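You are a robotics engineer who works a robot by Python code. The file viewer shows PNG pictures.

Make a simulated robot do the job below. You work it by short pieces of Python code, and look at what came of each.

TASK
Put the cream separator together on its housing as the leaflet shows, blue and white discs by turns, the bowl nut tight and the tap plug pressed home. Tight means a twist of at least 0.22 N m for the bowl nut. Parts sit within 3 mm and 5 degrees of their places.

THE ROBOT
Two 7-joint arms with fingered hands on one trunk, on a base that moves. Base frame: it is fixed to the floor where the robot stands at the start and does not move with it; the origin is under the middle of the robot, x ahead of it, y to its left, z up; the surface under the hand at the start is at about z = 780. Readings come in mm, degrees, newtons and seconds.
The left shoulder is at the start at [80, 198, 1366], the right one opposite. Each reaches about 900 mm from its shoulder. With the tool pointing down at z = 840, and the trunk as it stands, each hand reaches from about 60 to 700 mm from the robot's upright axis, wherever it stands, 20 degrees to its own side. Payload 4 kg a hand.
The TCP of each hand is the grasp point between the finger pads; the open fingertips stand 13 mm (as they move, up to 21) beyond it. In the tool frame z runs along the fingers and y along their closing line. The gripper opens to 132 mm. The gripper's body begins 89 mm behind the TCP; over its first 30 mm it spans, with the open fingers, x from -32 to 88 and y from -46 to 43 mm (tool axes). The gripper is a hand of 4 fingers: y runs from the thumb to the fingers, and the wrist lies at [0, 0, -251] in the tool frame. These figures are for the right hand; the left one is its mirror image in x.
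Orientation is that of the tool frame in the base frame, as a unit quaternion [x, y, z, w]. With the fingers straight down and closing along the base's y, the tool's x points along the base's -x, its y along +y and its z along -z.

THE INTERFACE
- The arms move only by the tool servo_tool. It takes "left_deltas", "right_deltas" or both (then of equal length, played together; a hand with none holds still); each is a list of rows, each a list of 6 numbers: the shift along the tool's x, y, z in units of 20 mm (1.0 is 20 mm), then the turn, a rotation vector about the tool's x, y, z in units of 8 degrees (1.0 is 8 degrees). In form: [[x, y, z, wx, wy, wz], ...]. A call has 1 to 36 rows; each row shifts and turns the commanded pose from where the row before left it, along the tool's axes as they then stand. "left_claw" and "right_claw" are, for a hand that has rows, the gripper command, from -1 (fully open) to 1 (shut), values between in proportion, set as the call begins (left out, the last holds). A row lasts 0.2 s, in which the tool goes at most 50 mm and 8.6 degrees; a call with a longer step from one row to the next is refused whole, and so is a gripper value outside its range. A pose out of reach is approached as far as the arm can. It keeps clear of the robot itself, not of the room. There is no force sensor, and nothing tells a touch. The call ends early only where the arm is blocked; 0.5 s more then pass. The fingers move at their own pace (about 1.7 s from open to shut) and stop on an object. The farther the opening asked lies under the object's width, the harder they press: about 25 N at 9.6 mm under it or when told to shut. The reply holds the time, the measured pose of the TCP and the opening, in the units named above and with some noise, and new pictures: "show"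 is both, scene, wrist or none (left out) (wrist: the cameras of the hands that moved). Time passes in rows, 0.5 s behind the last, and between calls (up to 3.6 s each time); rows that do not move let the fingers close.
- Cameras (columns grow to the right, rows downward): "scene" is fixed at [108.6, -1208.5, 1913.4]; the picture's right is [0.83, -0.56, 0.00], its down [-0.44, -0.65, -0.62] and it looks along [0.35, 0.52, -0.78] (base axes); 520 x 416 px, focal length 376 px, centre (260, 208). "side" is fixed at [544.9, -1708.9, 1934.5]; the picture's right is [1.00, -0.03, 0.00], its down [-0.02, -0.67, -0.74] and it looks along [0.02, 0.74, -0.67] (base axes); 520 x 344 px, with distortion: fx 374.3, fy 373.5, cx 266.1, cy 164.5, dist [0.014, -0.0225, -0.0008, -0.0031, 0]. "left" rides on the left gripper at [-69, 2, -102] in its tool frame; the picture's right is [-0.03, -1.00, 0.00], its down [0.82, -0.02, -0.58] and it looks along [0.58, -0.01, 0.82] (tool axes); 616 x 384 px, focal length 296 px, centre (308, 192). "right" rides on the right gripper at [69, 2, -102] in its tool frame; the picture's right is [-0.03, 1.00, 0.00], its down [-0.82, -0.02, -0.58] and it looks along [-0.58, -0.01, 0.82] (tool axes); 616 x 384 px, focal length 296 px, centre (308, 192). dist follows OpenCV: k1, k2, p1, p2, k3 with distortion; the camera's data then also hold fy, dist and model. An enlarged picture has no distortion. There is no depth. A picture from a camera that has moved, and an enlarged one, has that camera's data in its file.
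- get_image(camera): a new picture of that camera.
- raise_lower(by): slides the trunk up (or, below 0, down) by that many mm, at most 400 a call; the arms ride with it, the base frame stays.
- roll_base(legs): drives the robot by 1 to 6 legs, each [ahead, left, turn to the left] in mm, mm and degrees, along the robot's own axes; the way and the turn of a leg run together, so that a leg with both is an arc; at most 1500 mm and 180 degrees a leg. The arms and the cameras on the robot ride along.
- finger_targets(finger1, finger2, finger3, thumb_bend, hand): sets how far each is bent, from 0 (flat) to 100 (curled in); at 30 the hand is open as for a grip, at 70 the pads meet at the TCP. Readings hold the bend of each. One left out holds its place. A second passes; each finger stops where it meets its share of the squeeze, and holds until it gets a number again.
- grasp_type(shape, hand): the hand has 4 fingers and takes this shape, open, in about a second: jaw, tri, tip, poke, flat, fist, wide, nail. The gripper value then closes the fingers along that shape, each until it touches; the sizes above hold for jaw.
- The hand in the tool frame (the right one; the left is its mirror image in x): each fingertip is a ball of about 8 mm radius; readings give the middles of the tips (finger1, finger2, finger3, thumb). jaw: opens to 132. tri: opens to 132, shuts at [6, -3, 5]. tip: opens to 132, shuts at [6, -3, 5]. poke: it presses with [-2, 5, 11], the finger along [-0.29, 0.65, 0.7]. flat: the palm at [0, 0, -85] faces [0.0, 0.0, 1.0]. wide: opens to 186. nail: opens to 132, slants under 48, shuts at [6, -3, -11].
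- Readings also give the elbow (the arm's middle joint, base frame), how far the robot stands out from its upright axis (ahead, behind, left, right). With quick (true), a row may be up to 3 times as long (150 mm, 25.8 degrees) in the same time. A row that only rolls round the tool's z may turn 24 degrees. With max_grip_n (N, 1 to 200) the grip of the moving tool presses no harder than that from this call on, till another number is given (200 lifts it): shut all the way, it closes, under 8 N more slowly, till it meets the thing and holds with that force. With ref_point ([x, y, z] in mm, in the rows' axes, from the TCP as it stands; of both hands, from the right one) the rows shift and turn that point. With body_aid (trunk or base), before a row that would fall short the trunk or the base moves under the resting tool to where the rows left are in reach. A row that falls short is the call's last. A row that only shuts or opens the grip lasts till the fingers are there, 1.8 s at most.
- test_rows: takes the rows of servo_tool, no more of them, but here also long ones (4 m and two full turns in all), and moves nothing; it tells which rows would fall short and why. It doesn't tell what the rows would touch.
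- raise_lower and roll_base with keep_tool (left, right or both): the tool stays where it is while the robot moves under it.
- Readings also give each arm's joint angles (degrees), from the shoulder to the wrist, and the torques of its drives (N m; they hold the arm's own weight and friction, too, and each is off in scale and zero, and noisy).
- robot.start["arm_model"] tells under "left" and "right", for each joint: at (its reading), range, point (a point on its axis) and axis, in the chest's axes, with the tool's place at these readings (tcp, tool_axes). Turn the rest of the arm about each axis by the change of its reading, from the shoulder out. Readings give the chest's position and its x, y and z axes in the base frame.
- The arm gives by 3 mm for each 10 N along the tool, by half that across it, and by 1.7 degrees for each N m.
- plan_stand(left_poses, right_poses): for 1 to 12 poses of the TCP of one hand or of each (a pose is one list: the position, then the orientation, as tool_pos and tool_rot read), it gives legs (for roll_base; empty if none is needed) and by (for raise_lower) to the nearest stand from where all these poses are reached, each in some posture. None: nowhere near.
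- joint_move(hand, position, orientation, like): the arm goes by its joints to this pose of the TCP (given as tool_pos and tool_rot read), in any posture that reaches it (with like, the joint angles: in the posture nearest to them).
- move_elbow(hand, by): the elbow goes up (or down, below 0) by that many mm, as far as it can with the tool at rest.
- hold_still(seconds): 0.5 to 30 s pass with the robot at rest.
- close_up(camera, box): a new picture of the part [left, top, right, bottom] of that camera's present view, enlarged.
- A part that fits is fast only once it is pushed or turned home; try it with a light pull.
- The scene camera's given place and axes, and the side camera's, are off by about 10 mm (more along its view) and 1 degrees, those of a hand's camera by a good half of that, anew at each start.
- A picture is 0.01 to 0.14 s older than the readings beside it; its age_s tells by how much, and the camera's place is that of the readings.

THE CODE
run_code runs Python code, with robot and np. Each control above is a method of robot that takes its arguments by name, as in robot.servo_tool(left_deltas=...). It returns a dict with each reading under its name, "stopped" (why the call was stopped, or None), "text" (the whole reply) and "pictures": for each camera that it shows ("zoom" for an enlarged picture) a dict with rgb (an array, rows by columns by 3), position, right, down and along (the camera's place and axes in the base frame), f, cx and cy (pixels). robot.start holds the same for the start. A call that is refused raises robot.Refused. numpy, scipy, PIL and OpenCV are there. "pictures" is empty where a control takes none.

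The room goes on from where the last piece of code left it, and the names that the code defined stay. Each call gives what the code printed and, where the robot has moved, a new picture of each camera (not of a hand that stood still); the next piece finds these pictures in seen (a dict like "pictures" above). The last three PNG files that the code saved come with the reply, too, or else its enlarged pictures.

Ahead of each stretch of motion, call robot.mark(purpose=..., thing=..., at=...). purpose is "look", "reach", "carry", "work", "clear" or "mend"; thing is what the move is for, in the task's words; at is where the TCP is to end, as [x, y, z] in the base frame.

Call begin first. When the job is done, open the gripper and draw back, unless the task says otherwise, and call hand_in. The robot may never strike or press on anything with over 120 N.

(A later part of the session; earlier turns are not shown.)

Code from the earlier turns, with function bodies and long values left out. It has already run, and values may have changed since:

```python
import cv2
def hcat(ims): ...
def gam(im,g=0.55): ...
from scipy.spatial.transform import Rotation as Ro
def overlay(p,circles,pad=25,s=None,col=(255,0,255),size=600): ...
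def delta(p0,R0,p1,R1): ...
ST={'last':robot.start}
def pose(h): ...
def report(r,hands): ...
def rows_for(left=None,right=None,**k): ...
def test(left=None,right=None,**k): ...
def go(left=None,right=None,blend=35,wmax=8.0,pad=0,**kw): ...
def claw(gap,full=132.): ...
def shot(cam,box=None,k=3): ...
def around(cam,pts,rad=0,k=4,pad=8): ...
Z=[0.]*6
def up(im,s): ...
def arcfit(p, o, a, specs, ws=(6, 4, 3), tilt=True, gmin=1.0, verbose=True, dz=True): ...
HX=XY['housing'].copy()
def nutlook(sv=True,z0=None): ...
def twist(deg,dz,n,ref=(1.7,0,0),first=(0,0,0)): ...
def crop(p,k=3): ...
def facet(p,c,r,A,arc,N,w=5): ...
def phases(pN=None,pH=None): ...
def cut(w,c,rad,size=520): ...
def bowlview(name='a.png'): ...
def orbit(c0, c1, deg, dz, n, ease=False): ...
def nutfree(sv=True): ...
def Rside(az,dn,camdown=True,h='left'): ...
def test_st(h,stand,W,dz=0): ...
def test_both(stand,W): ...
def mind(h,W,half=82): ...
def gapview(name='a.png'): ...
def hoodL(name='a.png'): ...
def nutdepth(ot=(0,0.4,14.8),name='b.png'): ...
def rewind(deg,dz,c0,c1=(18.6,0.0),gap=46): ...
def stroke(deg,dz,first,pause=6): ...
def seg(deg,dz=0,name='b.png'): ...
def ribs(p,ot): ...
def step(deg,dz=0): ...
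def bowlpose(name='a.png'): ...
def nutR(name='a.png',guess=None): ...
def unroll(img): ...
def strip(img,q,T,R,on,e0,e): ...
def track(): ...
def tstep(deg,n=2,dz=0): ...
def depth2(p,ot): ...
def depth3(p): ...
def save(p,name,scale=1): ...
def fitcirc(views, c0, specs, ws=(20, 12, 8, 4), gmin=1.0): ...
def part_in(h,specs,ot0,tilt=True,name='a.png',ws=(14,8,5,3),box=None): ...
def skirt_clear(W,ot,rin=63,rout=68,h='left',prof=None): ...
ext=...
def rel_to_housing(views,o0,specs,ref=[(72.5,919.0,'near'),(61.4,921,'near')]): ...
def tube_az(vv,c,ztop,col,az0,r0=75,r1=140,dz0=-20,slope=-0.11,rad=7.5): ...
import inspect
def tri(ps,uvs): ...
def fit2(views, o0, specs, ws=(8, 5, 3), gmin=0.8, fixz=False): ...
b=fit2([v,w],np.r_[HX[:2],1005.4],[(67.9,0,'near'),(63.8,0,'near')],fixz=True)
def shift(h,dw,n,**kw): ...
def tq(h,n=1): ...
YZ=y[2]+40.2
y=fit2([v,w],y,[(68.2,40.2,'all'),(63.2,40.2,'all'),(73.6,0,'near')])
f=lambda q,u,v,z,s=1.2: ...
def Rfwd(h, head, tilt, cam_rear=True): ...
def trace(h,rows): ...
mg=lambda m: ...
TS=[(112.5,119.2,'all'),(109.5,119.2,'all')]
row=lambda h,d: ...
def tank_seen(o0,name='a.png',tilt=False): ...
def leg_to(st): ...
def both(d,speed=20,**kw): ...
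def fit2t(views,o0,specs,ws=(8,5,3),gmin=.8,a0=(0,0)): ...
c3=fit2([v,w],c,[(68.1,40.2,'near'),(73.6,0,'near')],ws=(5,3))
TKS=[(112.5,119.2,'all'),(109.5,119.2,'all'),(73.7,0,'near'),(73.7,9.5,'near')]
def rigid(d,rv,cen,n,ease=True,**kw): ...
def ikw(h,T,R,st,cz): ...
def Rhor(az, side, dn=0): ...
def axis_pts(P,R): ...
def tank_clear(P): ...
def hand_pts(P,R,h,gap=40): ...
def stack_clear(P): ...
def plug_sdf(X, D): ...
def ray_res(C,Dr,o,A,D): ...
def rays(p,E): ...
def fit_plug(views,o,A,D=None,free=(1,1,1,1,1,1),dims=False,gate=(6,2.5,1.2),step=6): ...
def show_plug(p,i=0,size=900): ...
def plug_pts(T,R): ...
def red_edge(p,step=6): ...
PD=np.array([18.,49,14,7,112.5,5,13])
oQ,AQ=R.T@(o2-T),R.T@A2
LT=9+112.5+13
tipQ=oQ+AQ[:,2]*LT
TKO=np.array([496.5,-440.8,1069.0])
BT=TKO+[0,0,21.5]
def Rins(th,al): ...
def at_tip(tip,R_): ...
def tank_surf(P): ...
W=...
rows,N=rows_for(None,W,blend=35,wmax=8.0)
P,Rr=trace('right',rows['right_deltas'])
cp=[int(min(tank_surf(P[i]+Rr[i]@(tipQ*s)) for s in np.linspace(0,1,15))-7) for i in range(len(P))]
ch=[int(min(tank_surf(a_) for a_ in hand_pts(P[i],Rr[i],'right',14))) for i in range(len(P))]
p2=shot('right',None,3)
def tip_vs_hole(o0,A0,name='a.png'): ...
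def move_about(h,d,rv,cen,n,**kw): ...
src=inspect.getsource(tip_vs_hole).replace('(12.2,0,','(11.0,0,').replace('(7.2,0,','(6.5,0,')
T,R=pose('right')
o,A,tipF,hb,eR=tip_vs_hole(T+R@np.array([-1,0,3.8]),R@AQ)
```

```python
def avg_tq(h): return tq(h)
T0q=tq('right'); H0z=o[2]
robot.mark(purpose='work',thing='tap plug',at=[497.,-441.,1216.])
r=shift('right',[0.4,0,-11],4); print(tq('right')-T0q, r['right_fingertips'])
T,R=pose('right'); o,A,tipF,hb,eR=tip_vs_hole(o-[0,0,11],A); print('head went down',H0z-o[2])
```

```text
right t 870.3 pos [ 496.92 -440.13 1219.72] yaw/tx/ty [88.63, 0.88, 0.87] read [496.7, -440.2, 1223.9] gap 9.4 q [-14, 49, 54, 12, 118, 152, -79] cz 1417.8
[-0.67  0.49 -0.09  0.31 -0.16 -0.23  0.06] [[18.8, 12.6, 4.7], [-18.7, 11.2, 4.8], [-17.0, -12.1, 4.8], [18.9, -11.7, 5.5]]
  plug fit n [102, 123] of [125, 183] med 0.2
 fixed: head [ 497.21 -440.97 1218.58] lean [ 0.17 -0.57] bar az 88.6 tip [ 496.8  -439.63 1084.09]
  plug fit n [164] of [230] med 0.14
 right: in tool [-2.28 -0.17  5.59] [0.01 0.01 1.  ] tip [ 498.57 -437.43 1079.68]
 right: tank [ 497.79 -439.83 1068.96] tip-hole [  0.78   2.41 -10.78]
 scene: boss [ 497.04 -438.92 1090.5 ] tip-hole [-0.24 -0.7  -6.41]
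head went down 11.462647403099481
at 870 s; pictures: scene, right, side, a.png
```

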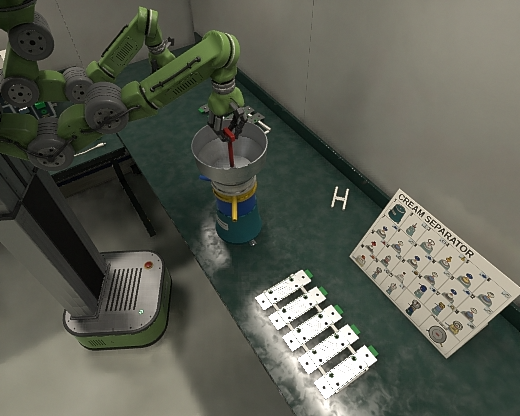

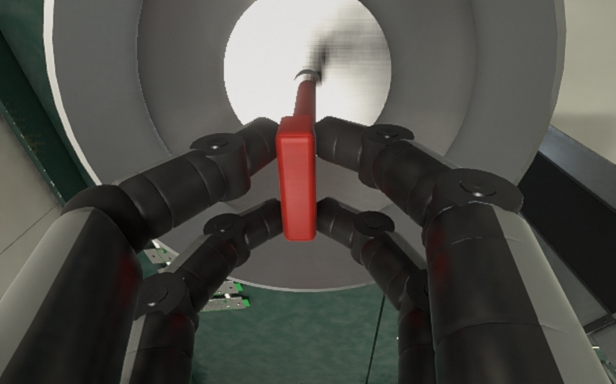

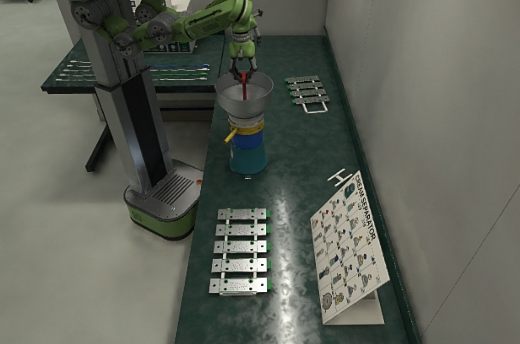

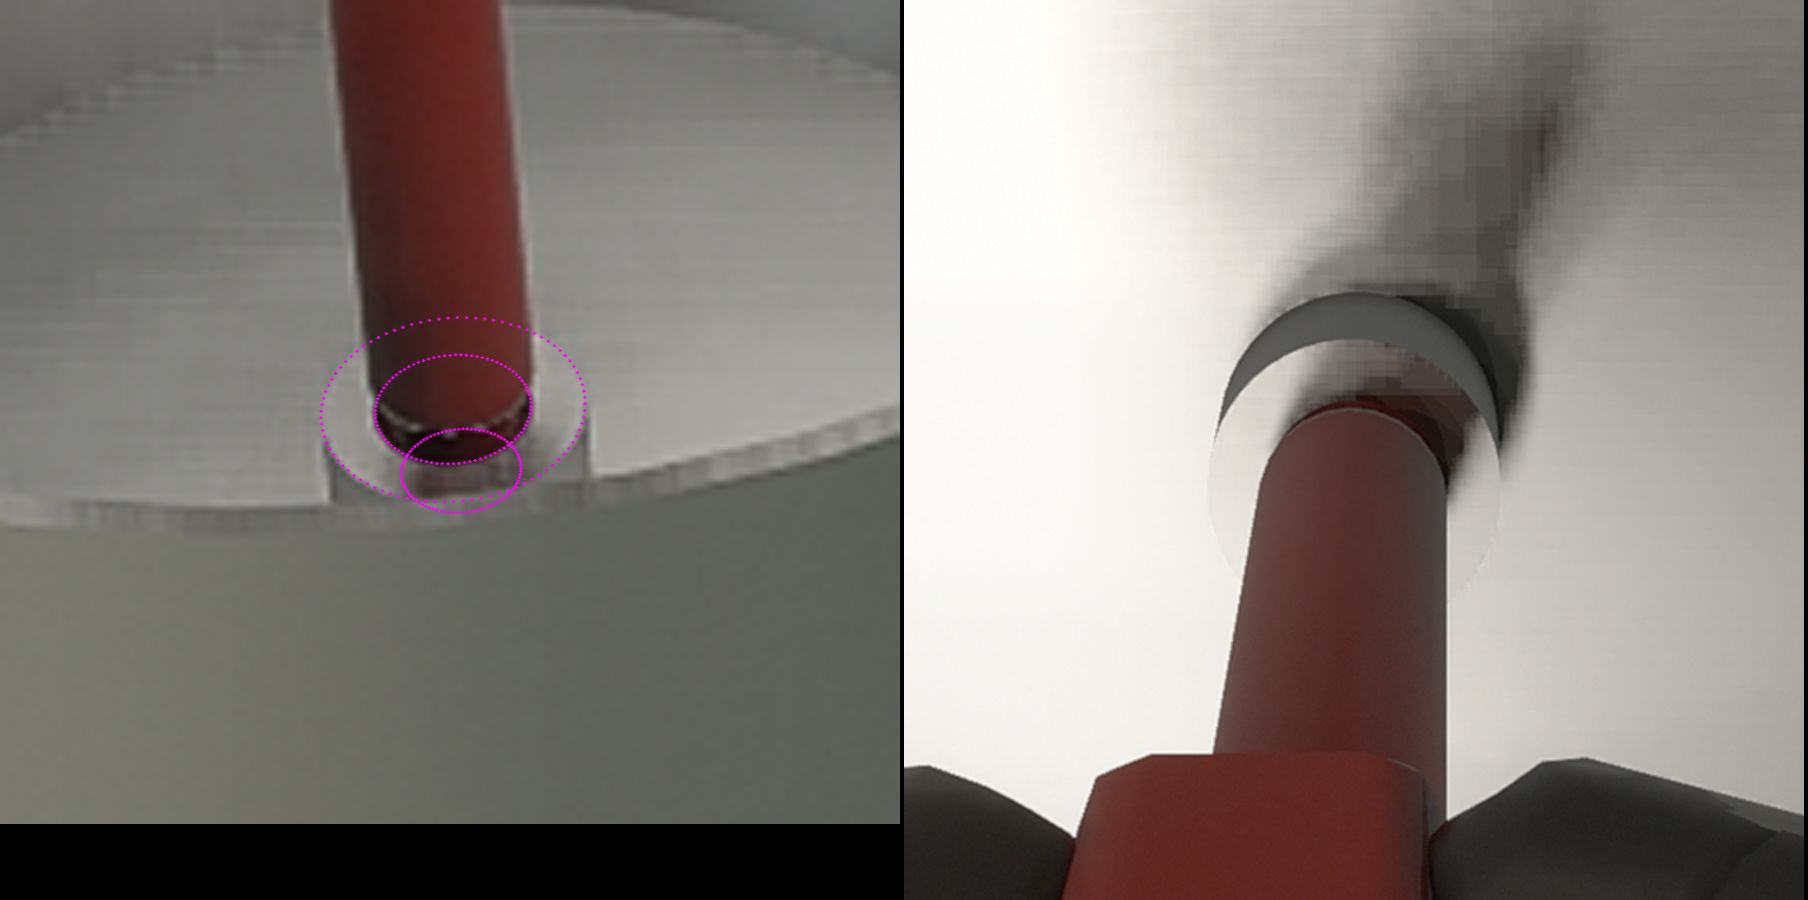

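```python
r=shift('right',[0,0.4,-7],4); print(tq('right')-T0q, r['right_fingertips'])
T,R=pose('right'); o,A,tipF,hb,eR=tip_vs_hole(o-[0,0,4],A); print('head went down',H0z-o[2])
```

```text
right t 871.5 pos [ 497.75 -438.99 1216.86] yaw/tx/ty [88.62, 1.0, 0.72] read [497.3, -440.5, 1218.9] gap 9.5 q [-14, 48, 53, 14, 118, 151, -78] cz 1418.5
[ 0.04 -2.14 -2.13 -1.16 -0.02 -0.32  0.05] [[18.8, 12.6, 4.7], [-18.7, 11.2, 4.8], [-17.0, -12.1, 4.8], [19.1, -10.8, 5.0]]
  plug fit n [97, 122] of [124, 181] med 0.19
 fixed: head [ 496.61 -440.23 1214.77] lean [-0.2 -0.3] bar az 88.6 tip [ 497.08 -439.52 1080.27]
  plug fit n [163] of [213] med 0.13
 right: in tool [-1.93 -0.04  5.22] [0. 0. 1.] tip [ 500.02 -435.84 1077.19]
 right: tank [ 495.74 -440.84 1069.9 ] tip-hole [  4.27   5.   -14.21]
 scene: boss [ 497.22 -439.08 1090.5 ] tip-hole [ -0.14  -0.43 -10.23]
head went down 15.275703310852805
at 871 s; pictures: scene, right, side, a.png
```

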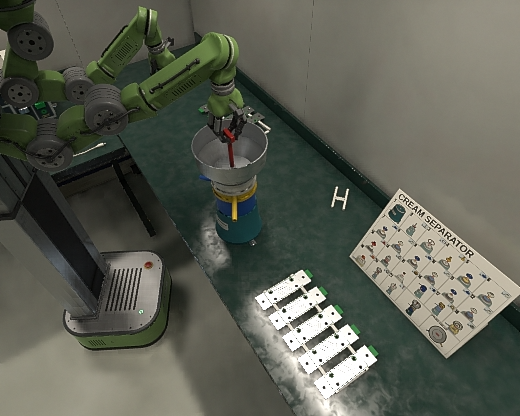

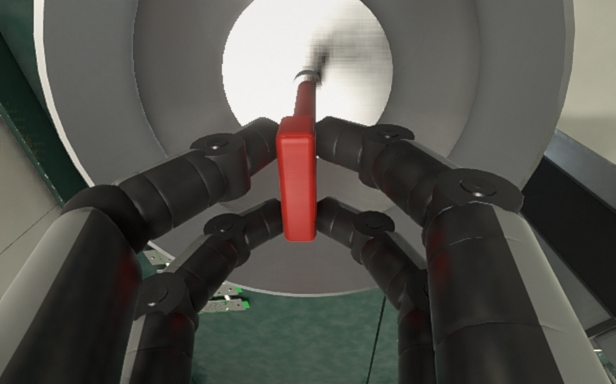

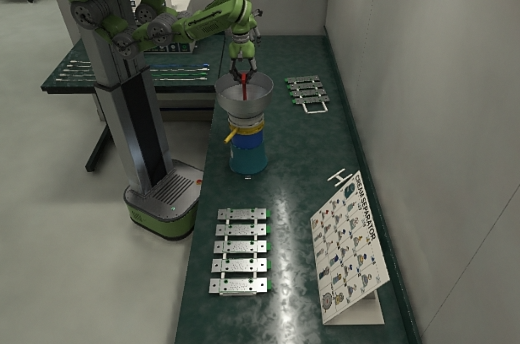

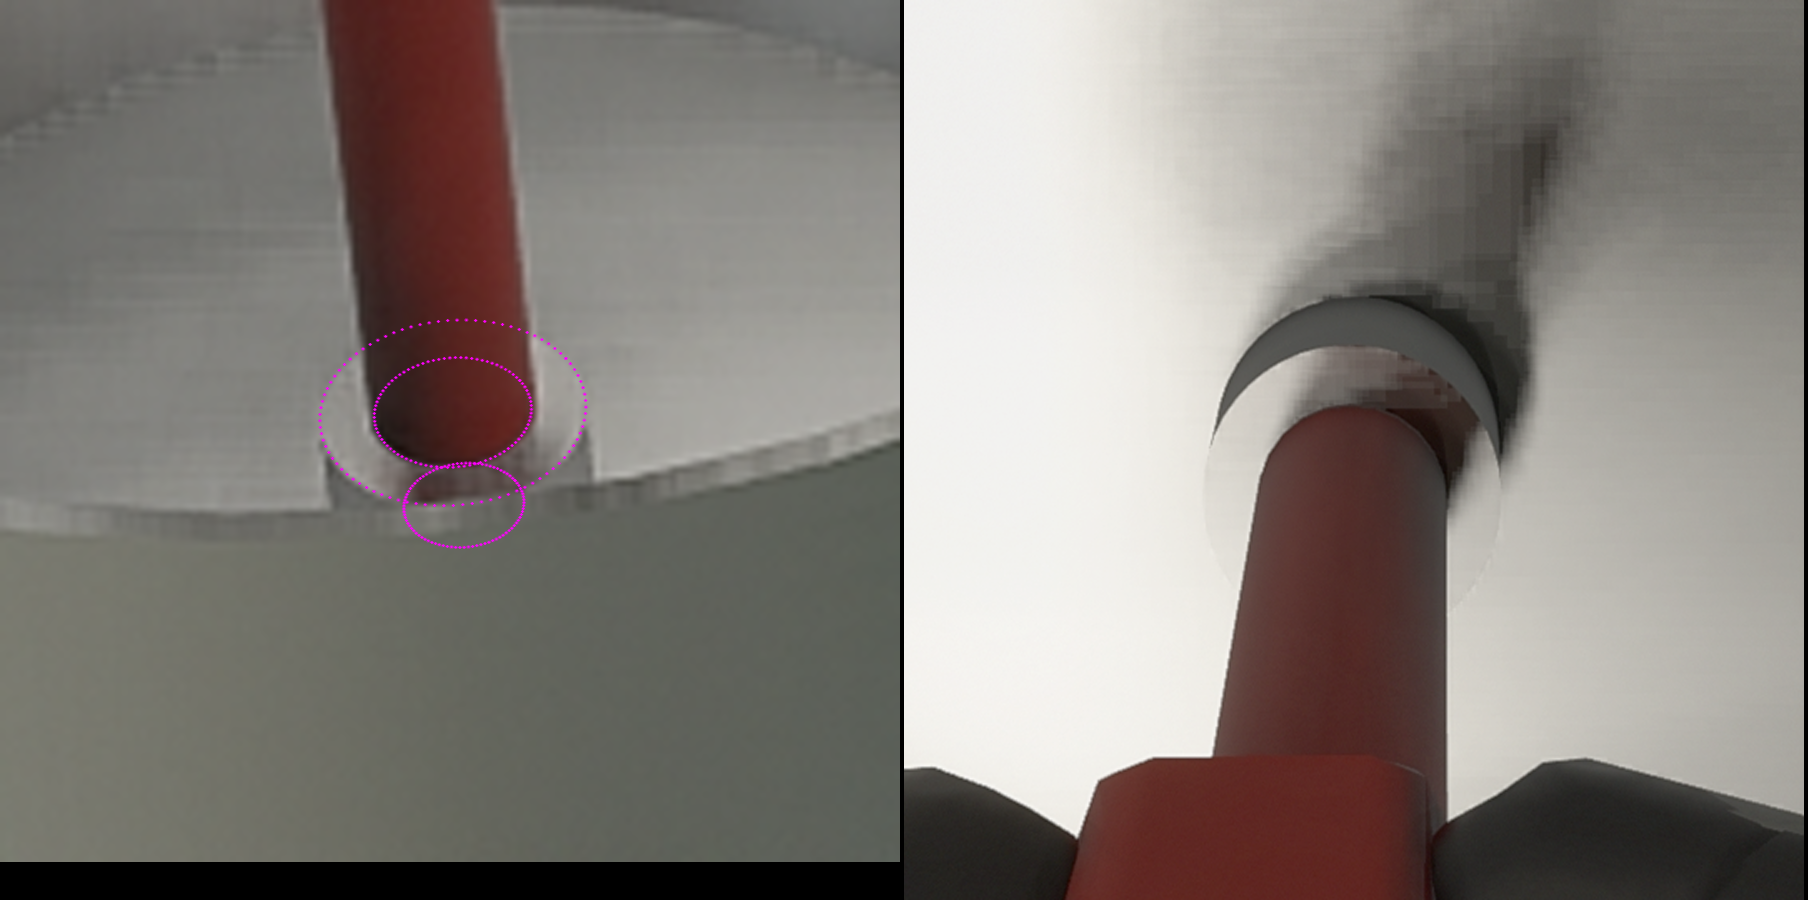

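```python
r=shift('right',[0,0,-6],4); print(tq('right')-T0q, r['right_fingertips'])
T,R=pose('right'); o,A,tipF,hb,eR=tip_vs_hole(o,A); print('head went down',H0z-o[2])
```

```text
right t 872.5 pos [ 497.28 -440.89 1216.67] yaw/tx/ty [88.53, 1.13, 0.56] read [497.0, -439.9, 1216.8] gap 10.1 q [-14, 48, 53, 14, 118, 151, -78] cz 1416.1
[-0.73 -8.12 -6.98 -4.34 -0.04 -0.39  0.06] [[18.2, 13.4, 4.4], [-18.7, 11.2, 4.8], [-17.8, -11.0, 4.7], [19.2, -10.9, 4.5]]
  plug fit n [93, 119] of [121, 182] med 0.2
 fixed: head [ 496.53 -440.49 1214.91] lean [-0.26 -0.46] bar az 88.6 tip [ 497.14 -439.42 1080.41]
  plug fit n [159] of [226] med 0.12
 right: in tool [-2.07 -0.01  4.63] [0.   0.01 1.  ] tip [ 499.11 -437.93 1077.58]
 right: tank [ 496.58 -441.33 1068.74] tip-hole [  2.52   3.41 -12.66]
 scene: boss [ 497.25 -439.08 1090.5 ] tip-hole [ -0.12  -0.34 -10.09]
head went down 15.137267146155182
at 873 s; pictures: scene, side, a.png
```

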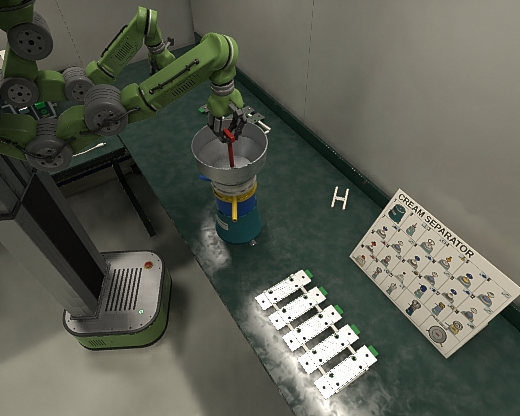

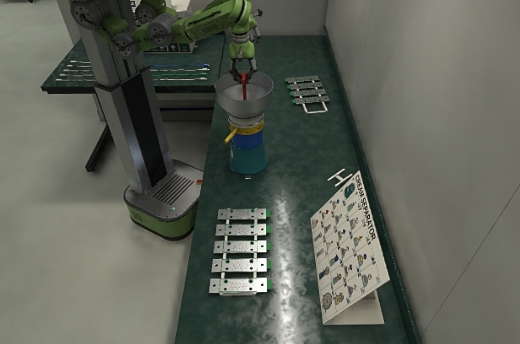

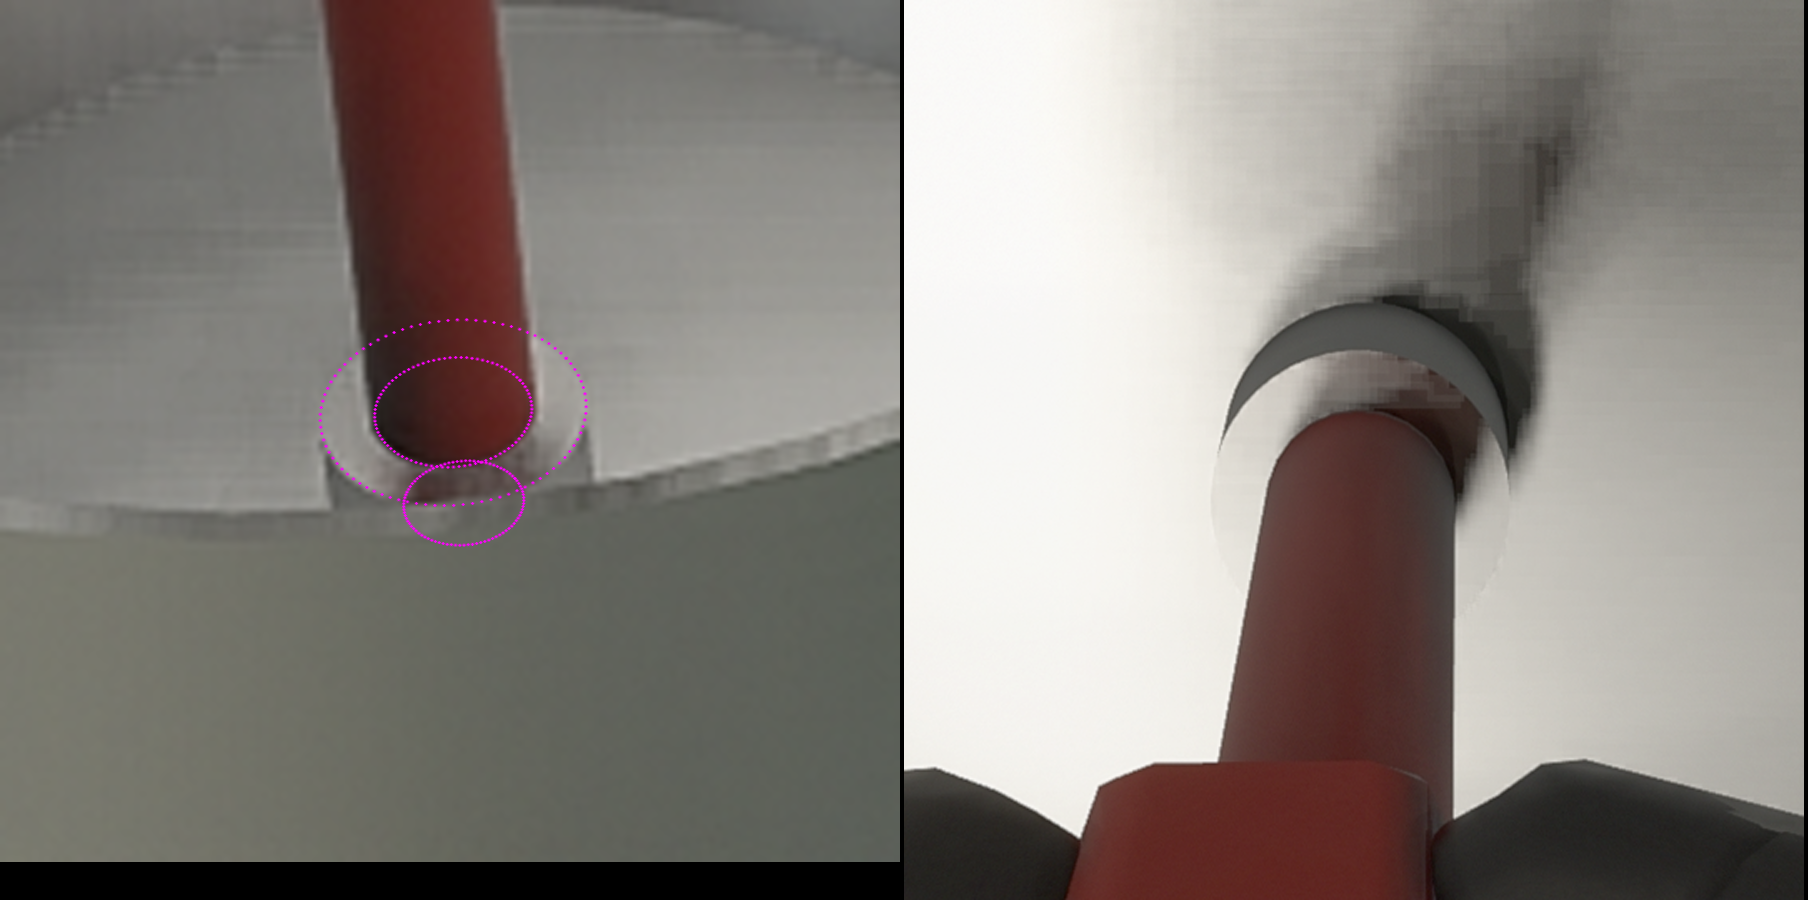

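```python
wref=around('scene',[BT,BT+[0,0,160]],40,6); oref=o.copy()
r=shift('right',[0,0,-3.5],2); print('press',tq('right')-T0q, r['right_fingertips'])
o,A,tipF,hb,eR=tip_vs_hole(o,A,name=None) if False else (o,A,tipF,hb,eR)
v=around('side',[BT,BT+[0,0,160]],40,6); w=around('scene',[BT,BT+[0,0,160]],40,6); o1,A1,_=fit_plug([v,w],o,A,step=3); print('pressed head z',o1[2])
r=shift('right',[0,0,13.5],5); print('pull',tq('right')-T0q, r['right_fingertips'])
o,A,tipF,hb,eR=tip_vs_hole(o,A); print('head rose',o[2]-o1[2])
```

```text
right t 873.2 pos [ 498.41 -439.45 1216.66] yaw/tx/ty [88.59, 1.52, 0.52] read [496.8, -439.8, 1216.5] gap 9.8 q [-14, 48, 52, 14, 119, 151, -78] cz 1417.5
press [ -0.48 -10.39  -8.82  -5.65   0.09  -0.27   0.08] [[18.4, 11.5, 3.6], [-18.7, 11.2, 4.8], [-17.5, -12.2, 4.8], [19.2, -10.9, 4.5]]
  plug fit n [96, 119] of [124, 180] med 0.19
pressed head z 1214.7347445904666
right t 874.4 pos [ 496.93 -440.88 1217.41] yaw/tx/ty [88.54, 0.72, 0.78] read [498.3, -440.1, 1217.3] gap 9.9 q [-14, 49, 53, 13, 118, 152, -78] cz 1417.5
pull [-0.16  1.54  0.96  0.51 -0.2  -0.29  0.05] [[18.5, 12.4, 4.2], [-18.7, 11.2, 4.8], [-17.5, -12.2, 4.8], [19.2, -10.9, 4.5]]
  plug fit n [99, 119] of [126, 181] med 0.19
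 fixed: head [ 496.83 -440.24 1214.67] lean [-0.13 -0.37] bar az 88.5 tip [ 497.13 -439.37 1080.18]
  plug fit n [161] of [238] med 0.11
 right: in tool [-2.33 -0.04  5.45] [ 0.01 -0.    1.  ] tip [ 499.04 -437.27 1077.51]
 right: tank [ 496.36 -441.22 1068.93] tip-hole [  2.67   3.95 -12.92]
 scene: boss [ 497.27 -439.06 1090.5 ] tip-hole [ -0.14  -0.31 -10.32]
head rose -0.05981492377304676
at 874 s; pictures: scene, side, a.png
```

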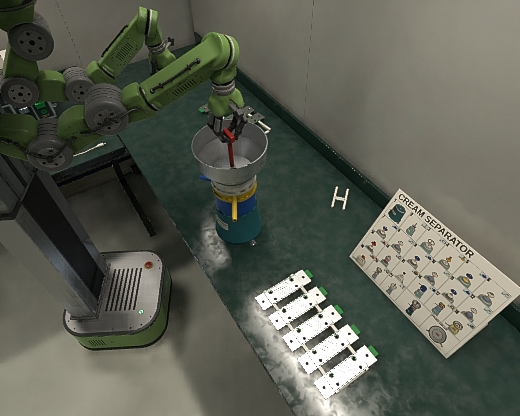

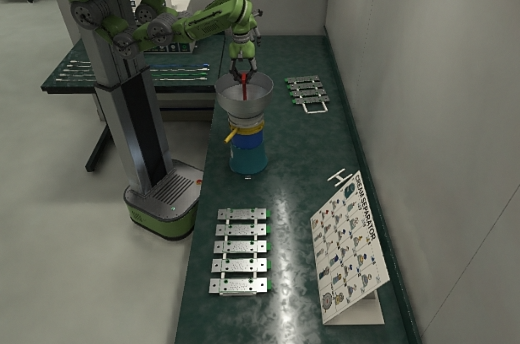

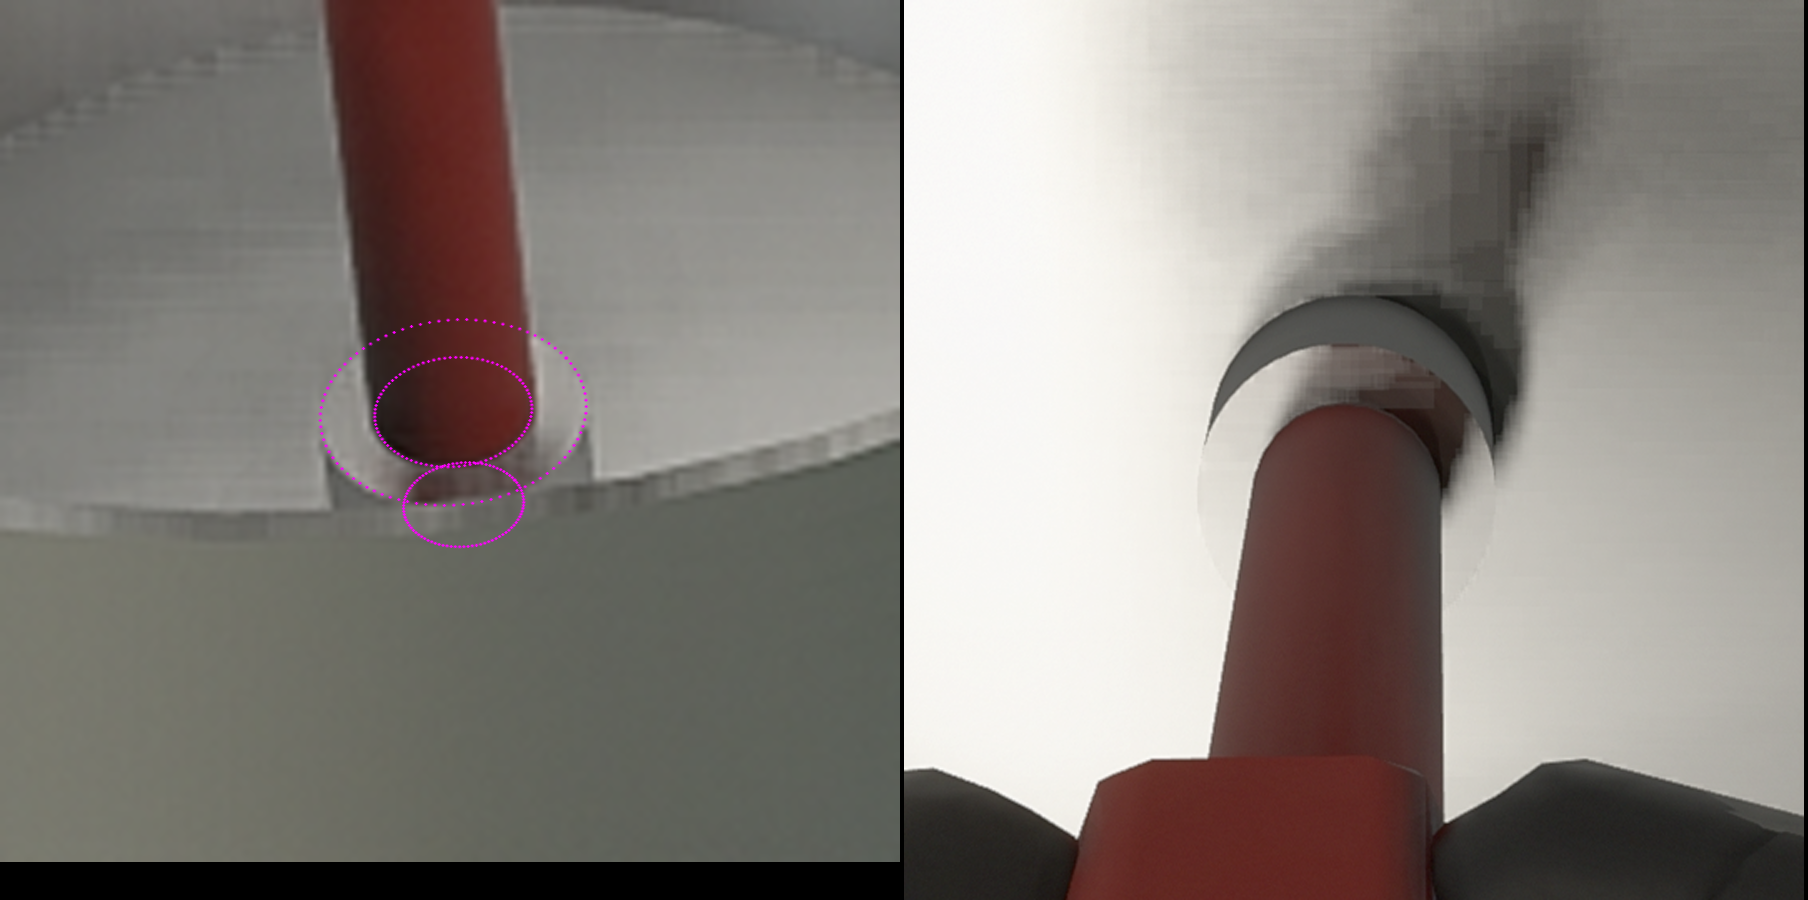

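```python
r=shift('right',[0,0,2.2],1); print('pull',tq('right')-T0q)
o,A,tipF,hb,eR=tip_vs_hole(o,A); print('head rose',o[2]-o1[2])
```

```text
right t 875.1 pos [ 498.7  -441.36 1218.16] yaw/tx/ty [88.58, 0.72, 0.74] read [496.8, -442.1, 1218.1] gap 9.8 q [-14, 48, 54, 13, 118, 152, -78] cz 1419.0
pull [-0.72  4.68  3.02  1.69 -0.12 -0.13  0.07]
  plug fit n [98, 121] of [125, 185] med 0.18
 fixed: head [ 497.12 -441.29 1214.62] lean [-0.12 -0.29] bar az 88.7 tip [ 497.41 -440.61 1080.13]
  plug fit n [162] of [231] med 0.12
 right: in tool [-2.44 -0.14  6.13] [-0.01 -0.    1.  ] tip [ 500.83 -436.5  1077.6 ]
 right: tank [ 496.96 -440.05 1067.8 ] tip-hole [  3.87   3.55 -11.7 ]
 scene: boss [ 497.64 -440.18 1090.5 ] tip-hole [ -0.23  -0.43 -10.37]
head rose -0.11052514330390295
at 875 s; pictures: scene, side, a.png
```

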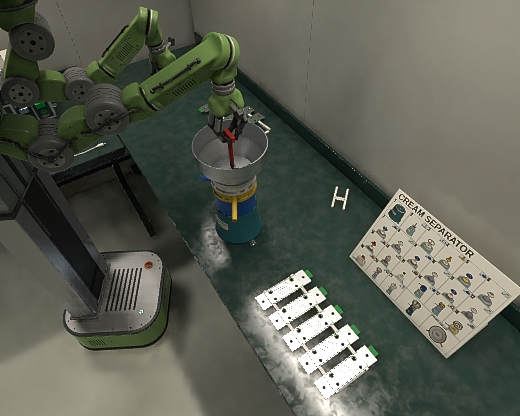

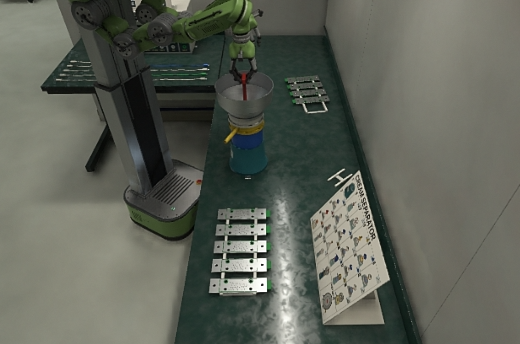

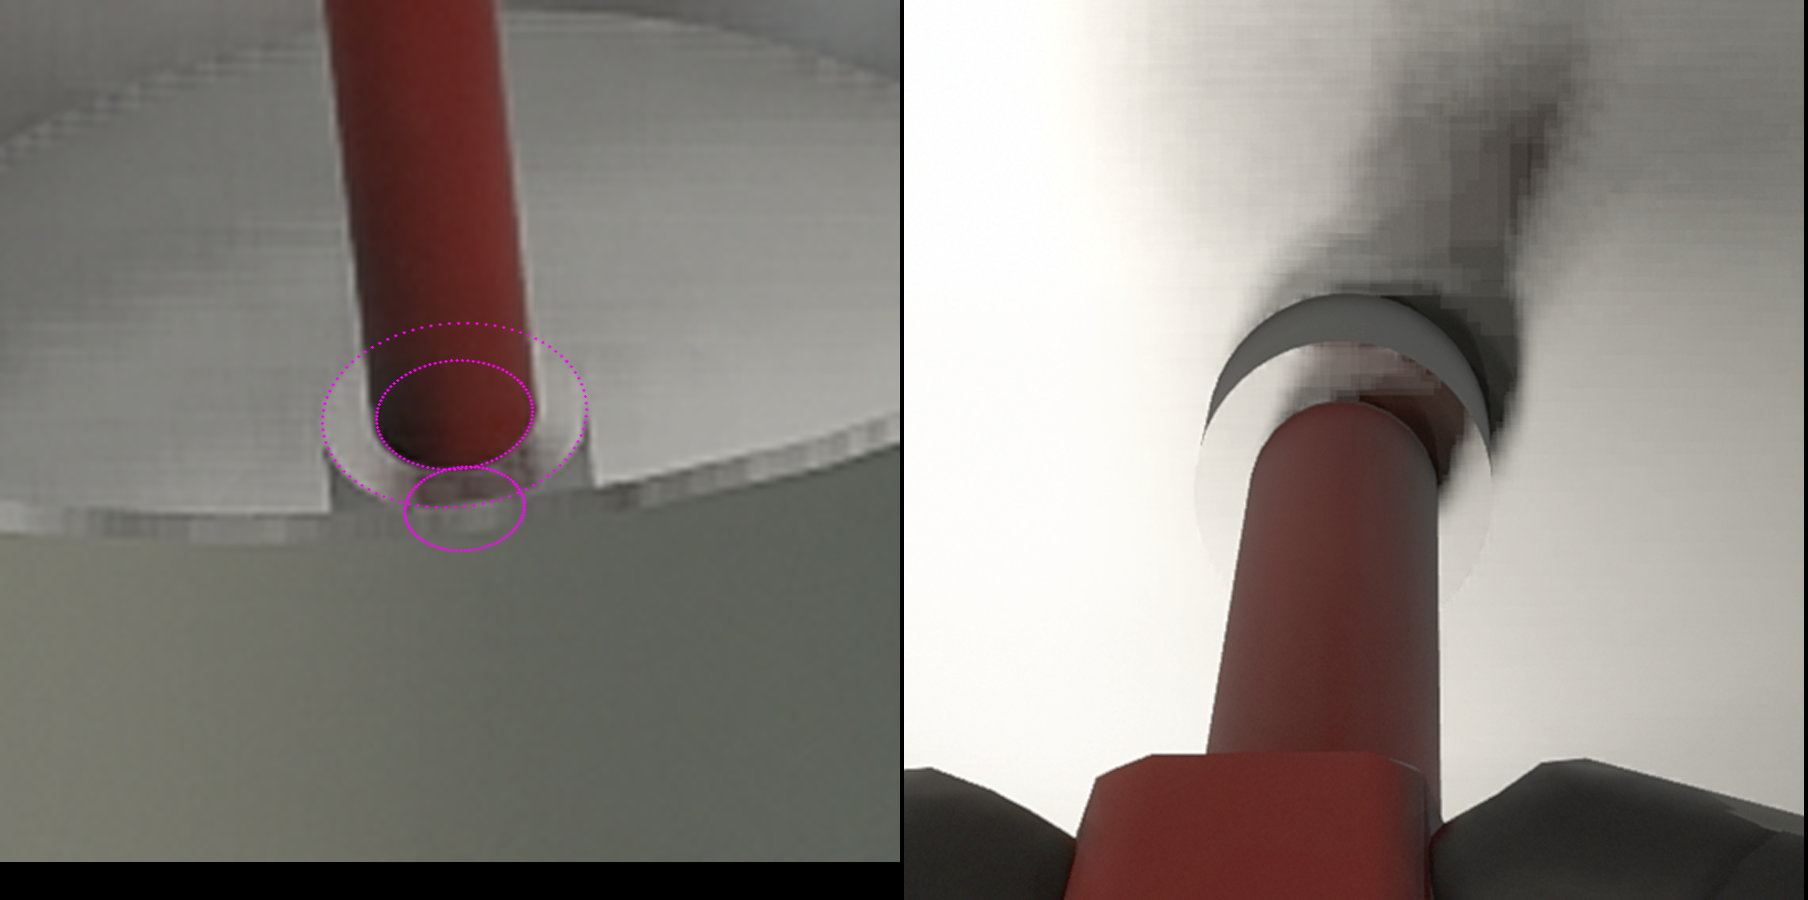

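```python
robot.mark(purpose='clear',thing='tap plug',at=[400.,-200.,1230.])
r=shift('right',[0,0,-3.4],1); print(tq('right')-T0q)
r=robot.servo_tool(right_deltas=[Z]*3,right_claw=claw(56)); report(r,['right'])
T,R=pose('right')
W=[(T+[0,3,26],R,10,10),([487,-370,1262],Rins(14,-1.4),20,30),([440,-260,1262],Rins(32,0),26,40),([400,-180,1215],Rins(40,5),24)]
rows,N=rows_for(None,W,blend=35,wmax=8.0); P,Rr=trace('right',rows['right_deltas'])
def balls(P,R,gap=56): 
    y_=gap/2+8; return P+np.array([(x,s*(y_+dy),z) for x in (-18,18) for s in (-1,1) for dy,z in ((0,7),(8,-12),(16,-35))])@R.T
print('to plug',[int(min(plug_sdf((b_-o)@A,PD) for b_ in balls(P[i],Rr[i]))-9) for i in range(len(P))])
print('to tank',[int(min(tank_surf(a_) for a_ in hand_pts(P[i],Rr[i],'right',56))) for i in range(len(P))])
print(test(right=W))
v,w=ext(1080,1250,120,'c.png',6)
```

```text
right t 875.6 pos [ 496.79 -440.6  1217.07] yaw/tx/ty [88.68, 0.96, 0.66] read [496.7, -441.9, 1217.9] gap 9.8 q [-14, 48, 54, 13, 118, 152, -78] cz 1417.9
[-0.29  1.32  0.88  0.46  0.15  0.11  0.11]
right t 877.6 pos [ 496.55 -440.24 1216.71] yaw/tx/ty [88.66, 0.86, 0.69] read [496.5, -441.6, 1217.6] gap 55.2 q [-14, 48, 53, 13, 118, 152, -78] cz 1417.8
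to plug [19, 19, 20, 22, 24, 28, 36, 50, 68, 89, 110, 132, 151, 169, 188, 207, 220]
to tank [61, 63, 66, 67, 59, 51, 47, 47, 45, 44, 53, 68, 84, 100, 115, 129, 140]
16 rows: every row is in reach
True
at 878 s; pictures: scene, right, side, c.png
```

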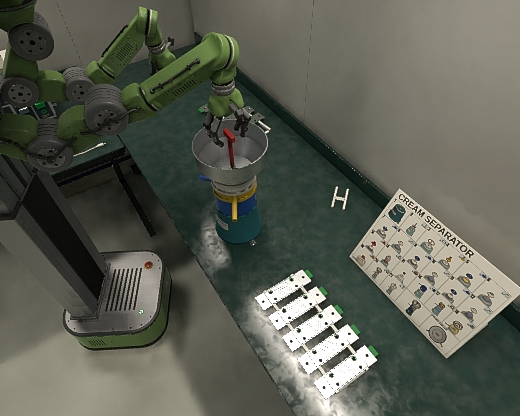

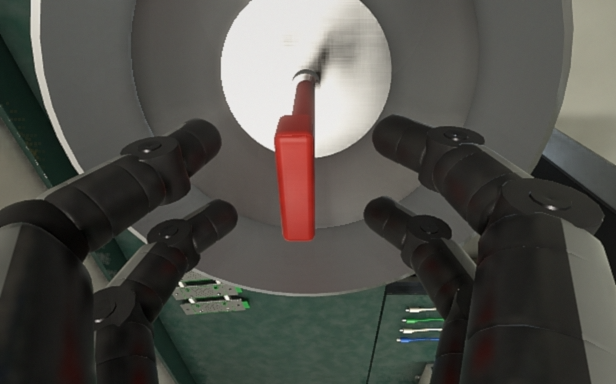

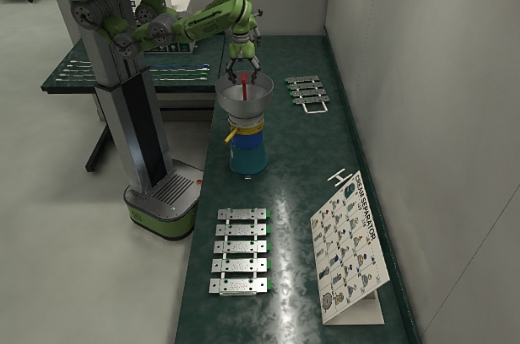

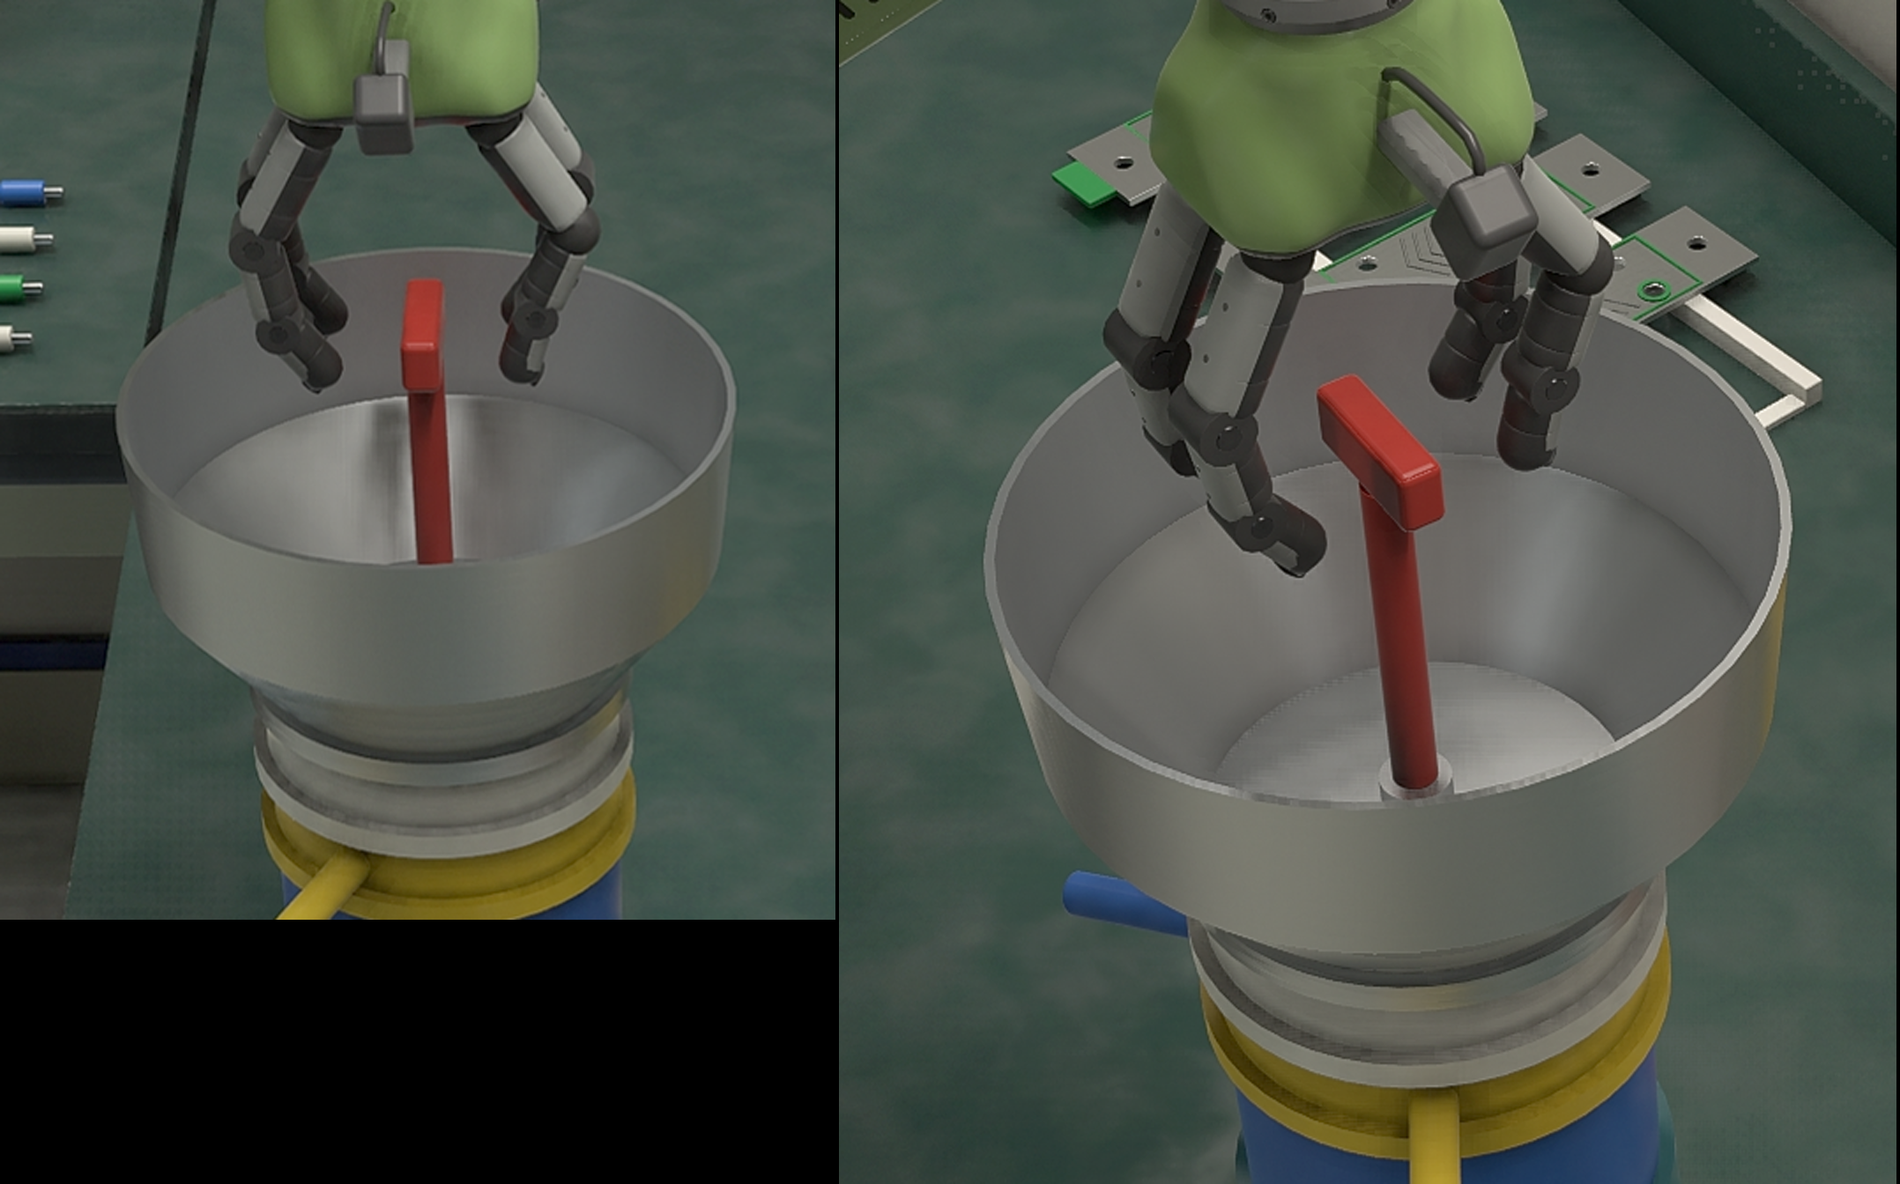

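```python
r=go(right=W)
v,w=ext(779,1235,150,'c.png',5)
v=around('side',[(497,-441,900),(497,-441,1235)],150,6); w=around('scene',[(497,-441,900),(497,-441,1235)],150,6)
print('housing axis',HX)
print('blue foot'); bb=fit2([v,w],np.r_[HX[:2],918.9],[(67.9,0,'near')],ws=(5,3))
print('yellow'); yy=fit2([v,w],y,[(73.6,0,'near'),(73.6,9.5,'near')],ws=(4,3))
print('chamber'); cc=fit2([v,w],c3,[(73.6,0,'near'),(73.6,9.5,'near')],ws=(4,3))
print('tank'); tk=fit2t([v,w],TKO,TKS,ws=(6,4,3))
oF,AF,_=fit_plug([around('side',[BT,BT+[0,0,160]],40,6),around('scene',[BT,BT+[0,0,160]],40,6)],o,A,step=3); print('plug head',oF,np.degrees(np.arcsin(-AF[:2,2])).round(2),round(np.degrees(np.arctan2(AF[1,0],AF[0,0])),1))
print('tubes',tube_az(v,y,YZ,'y',238.6,dz0=-16),tube_az(w,y,YZ,'y',238.6,dz0=-16),tube_az(w,b,1005.4,'b',118,r0=100,dz0=-17))
s0=robot.start['pictures']; n_={k:robot.get_image(camera=k)['pictures'][k]['rgb'] for k in ('scene','side')}
save(np.vstack([np.hstack([up(s0['scene']['rgb'],2),up(n_['scene'],2)]),np.hstack([up(s0['side']['rgb'],2),up(n_['side'],2)])]),'a.png')
```

```text
right t 881.4 pos [ 399.66 -179.29 1216.34] yaw/tx/ty [94.8, 39.88, 3.16] read [400.7, -179.4, 1217.0] gap 55.2 q [-47, -22, 75, 89, 127, 128, -39] cz 1418.7
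housing axis [ 497.36 -440.6 ]
blue foot
  fit [ 497.2 -440.5  919.2] n 217 med 0.16
yellow
  fit [ 497.4 -440.9  999.7] n 405 med 0.43
chamber
  fit [ 496.7 -441.7 1034.1] n 449 med 0.49
tank
  fit [ 497.  -442.5 1069.1] lean [-0.05 -0.02] n 703 med 0.48
  plug fit n [112, 146] of [129, 167] med 0.21
plug head [ 497.25 -441.68 1214.89] [-0.27 -0.55] 88.0
tubes (np.float64(238.9), 1.57) (np.float64(238.5), 1.6) (np.float64(118.0), 1.24)
at 881 s; pictures: scene, right, side, c.png, a.png
```

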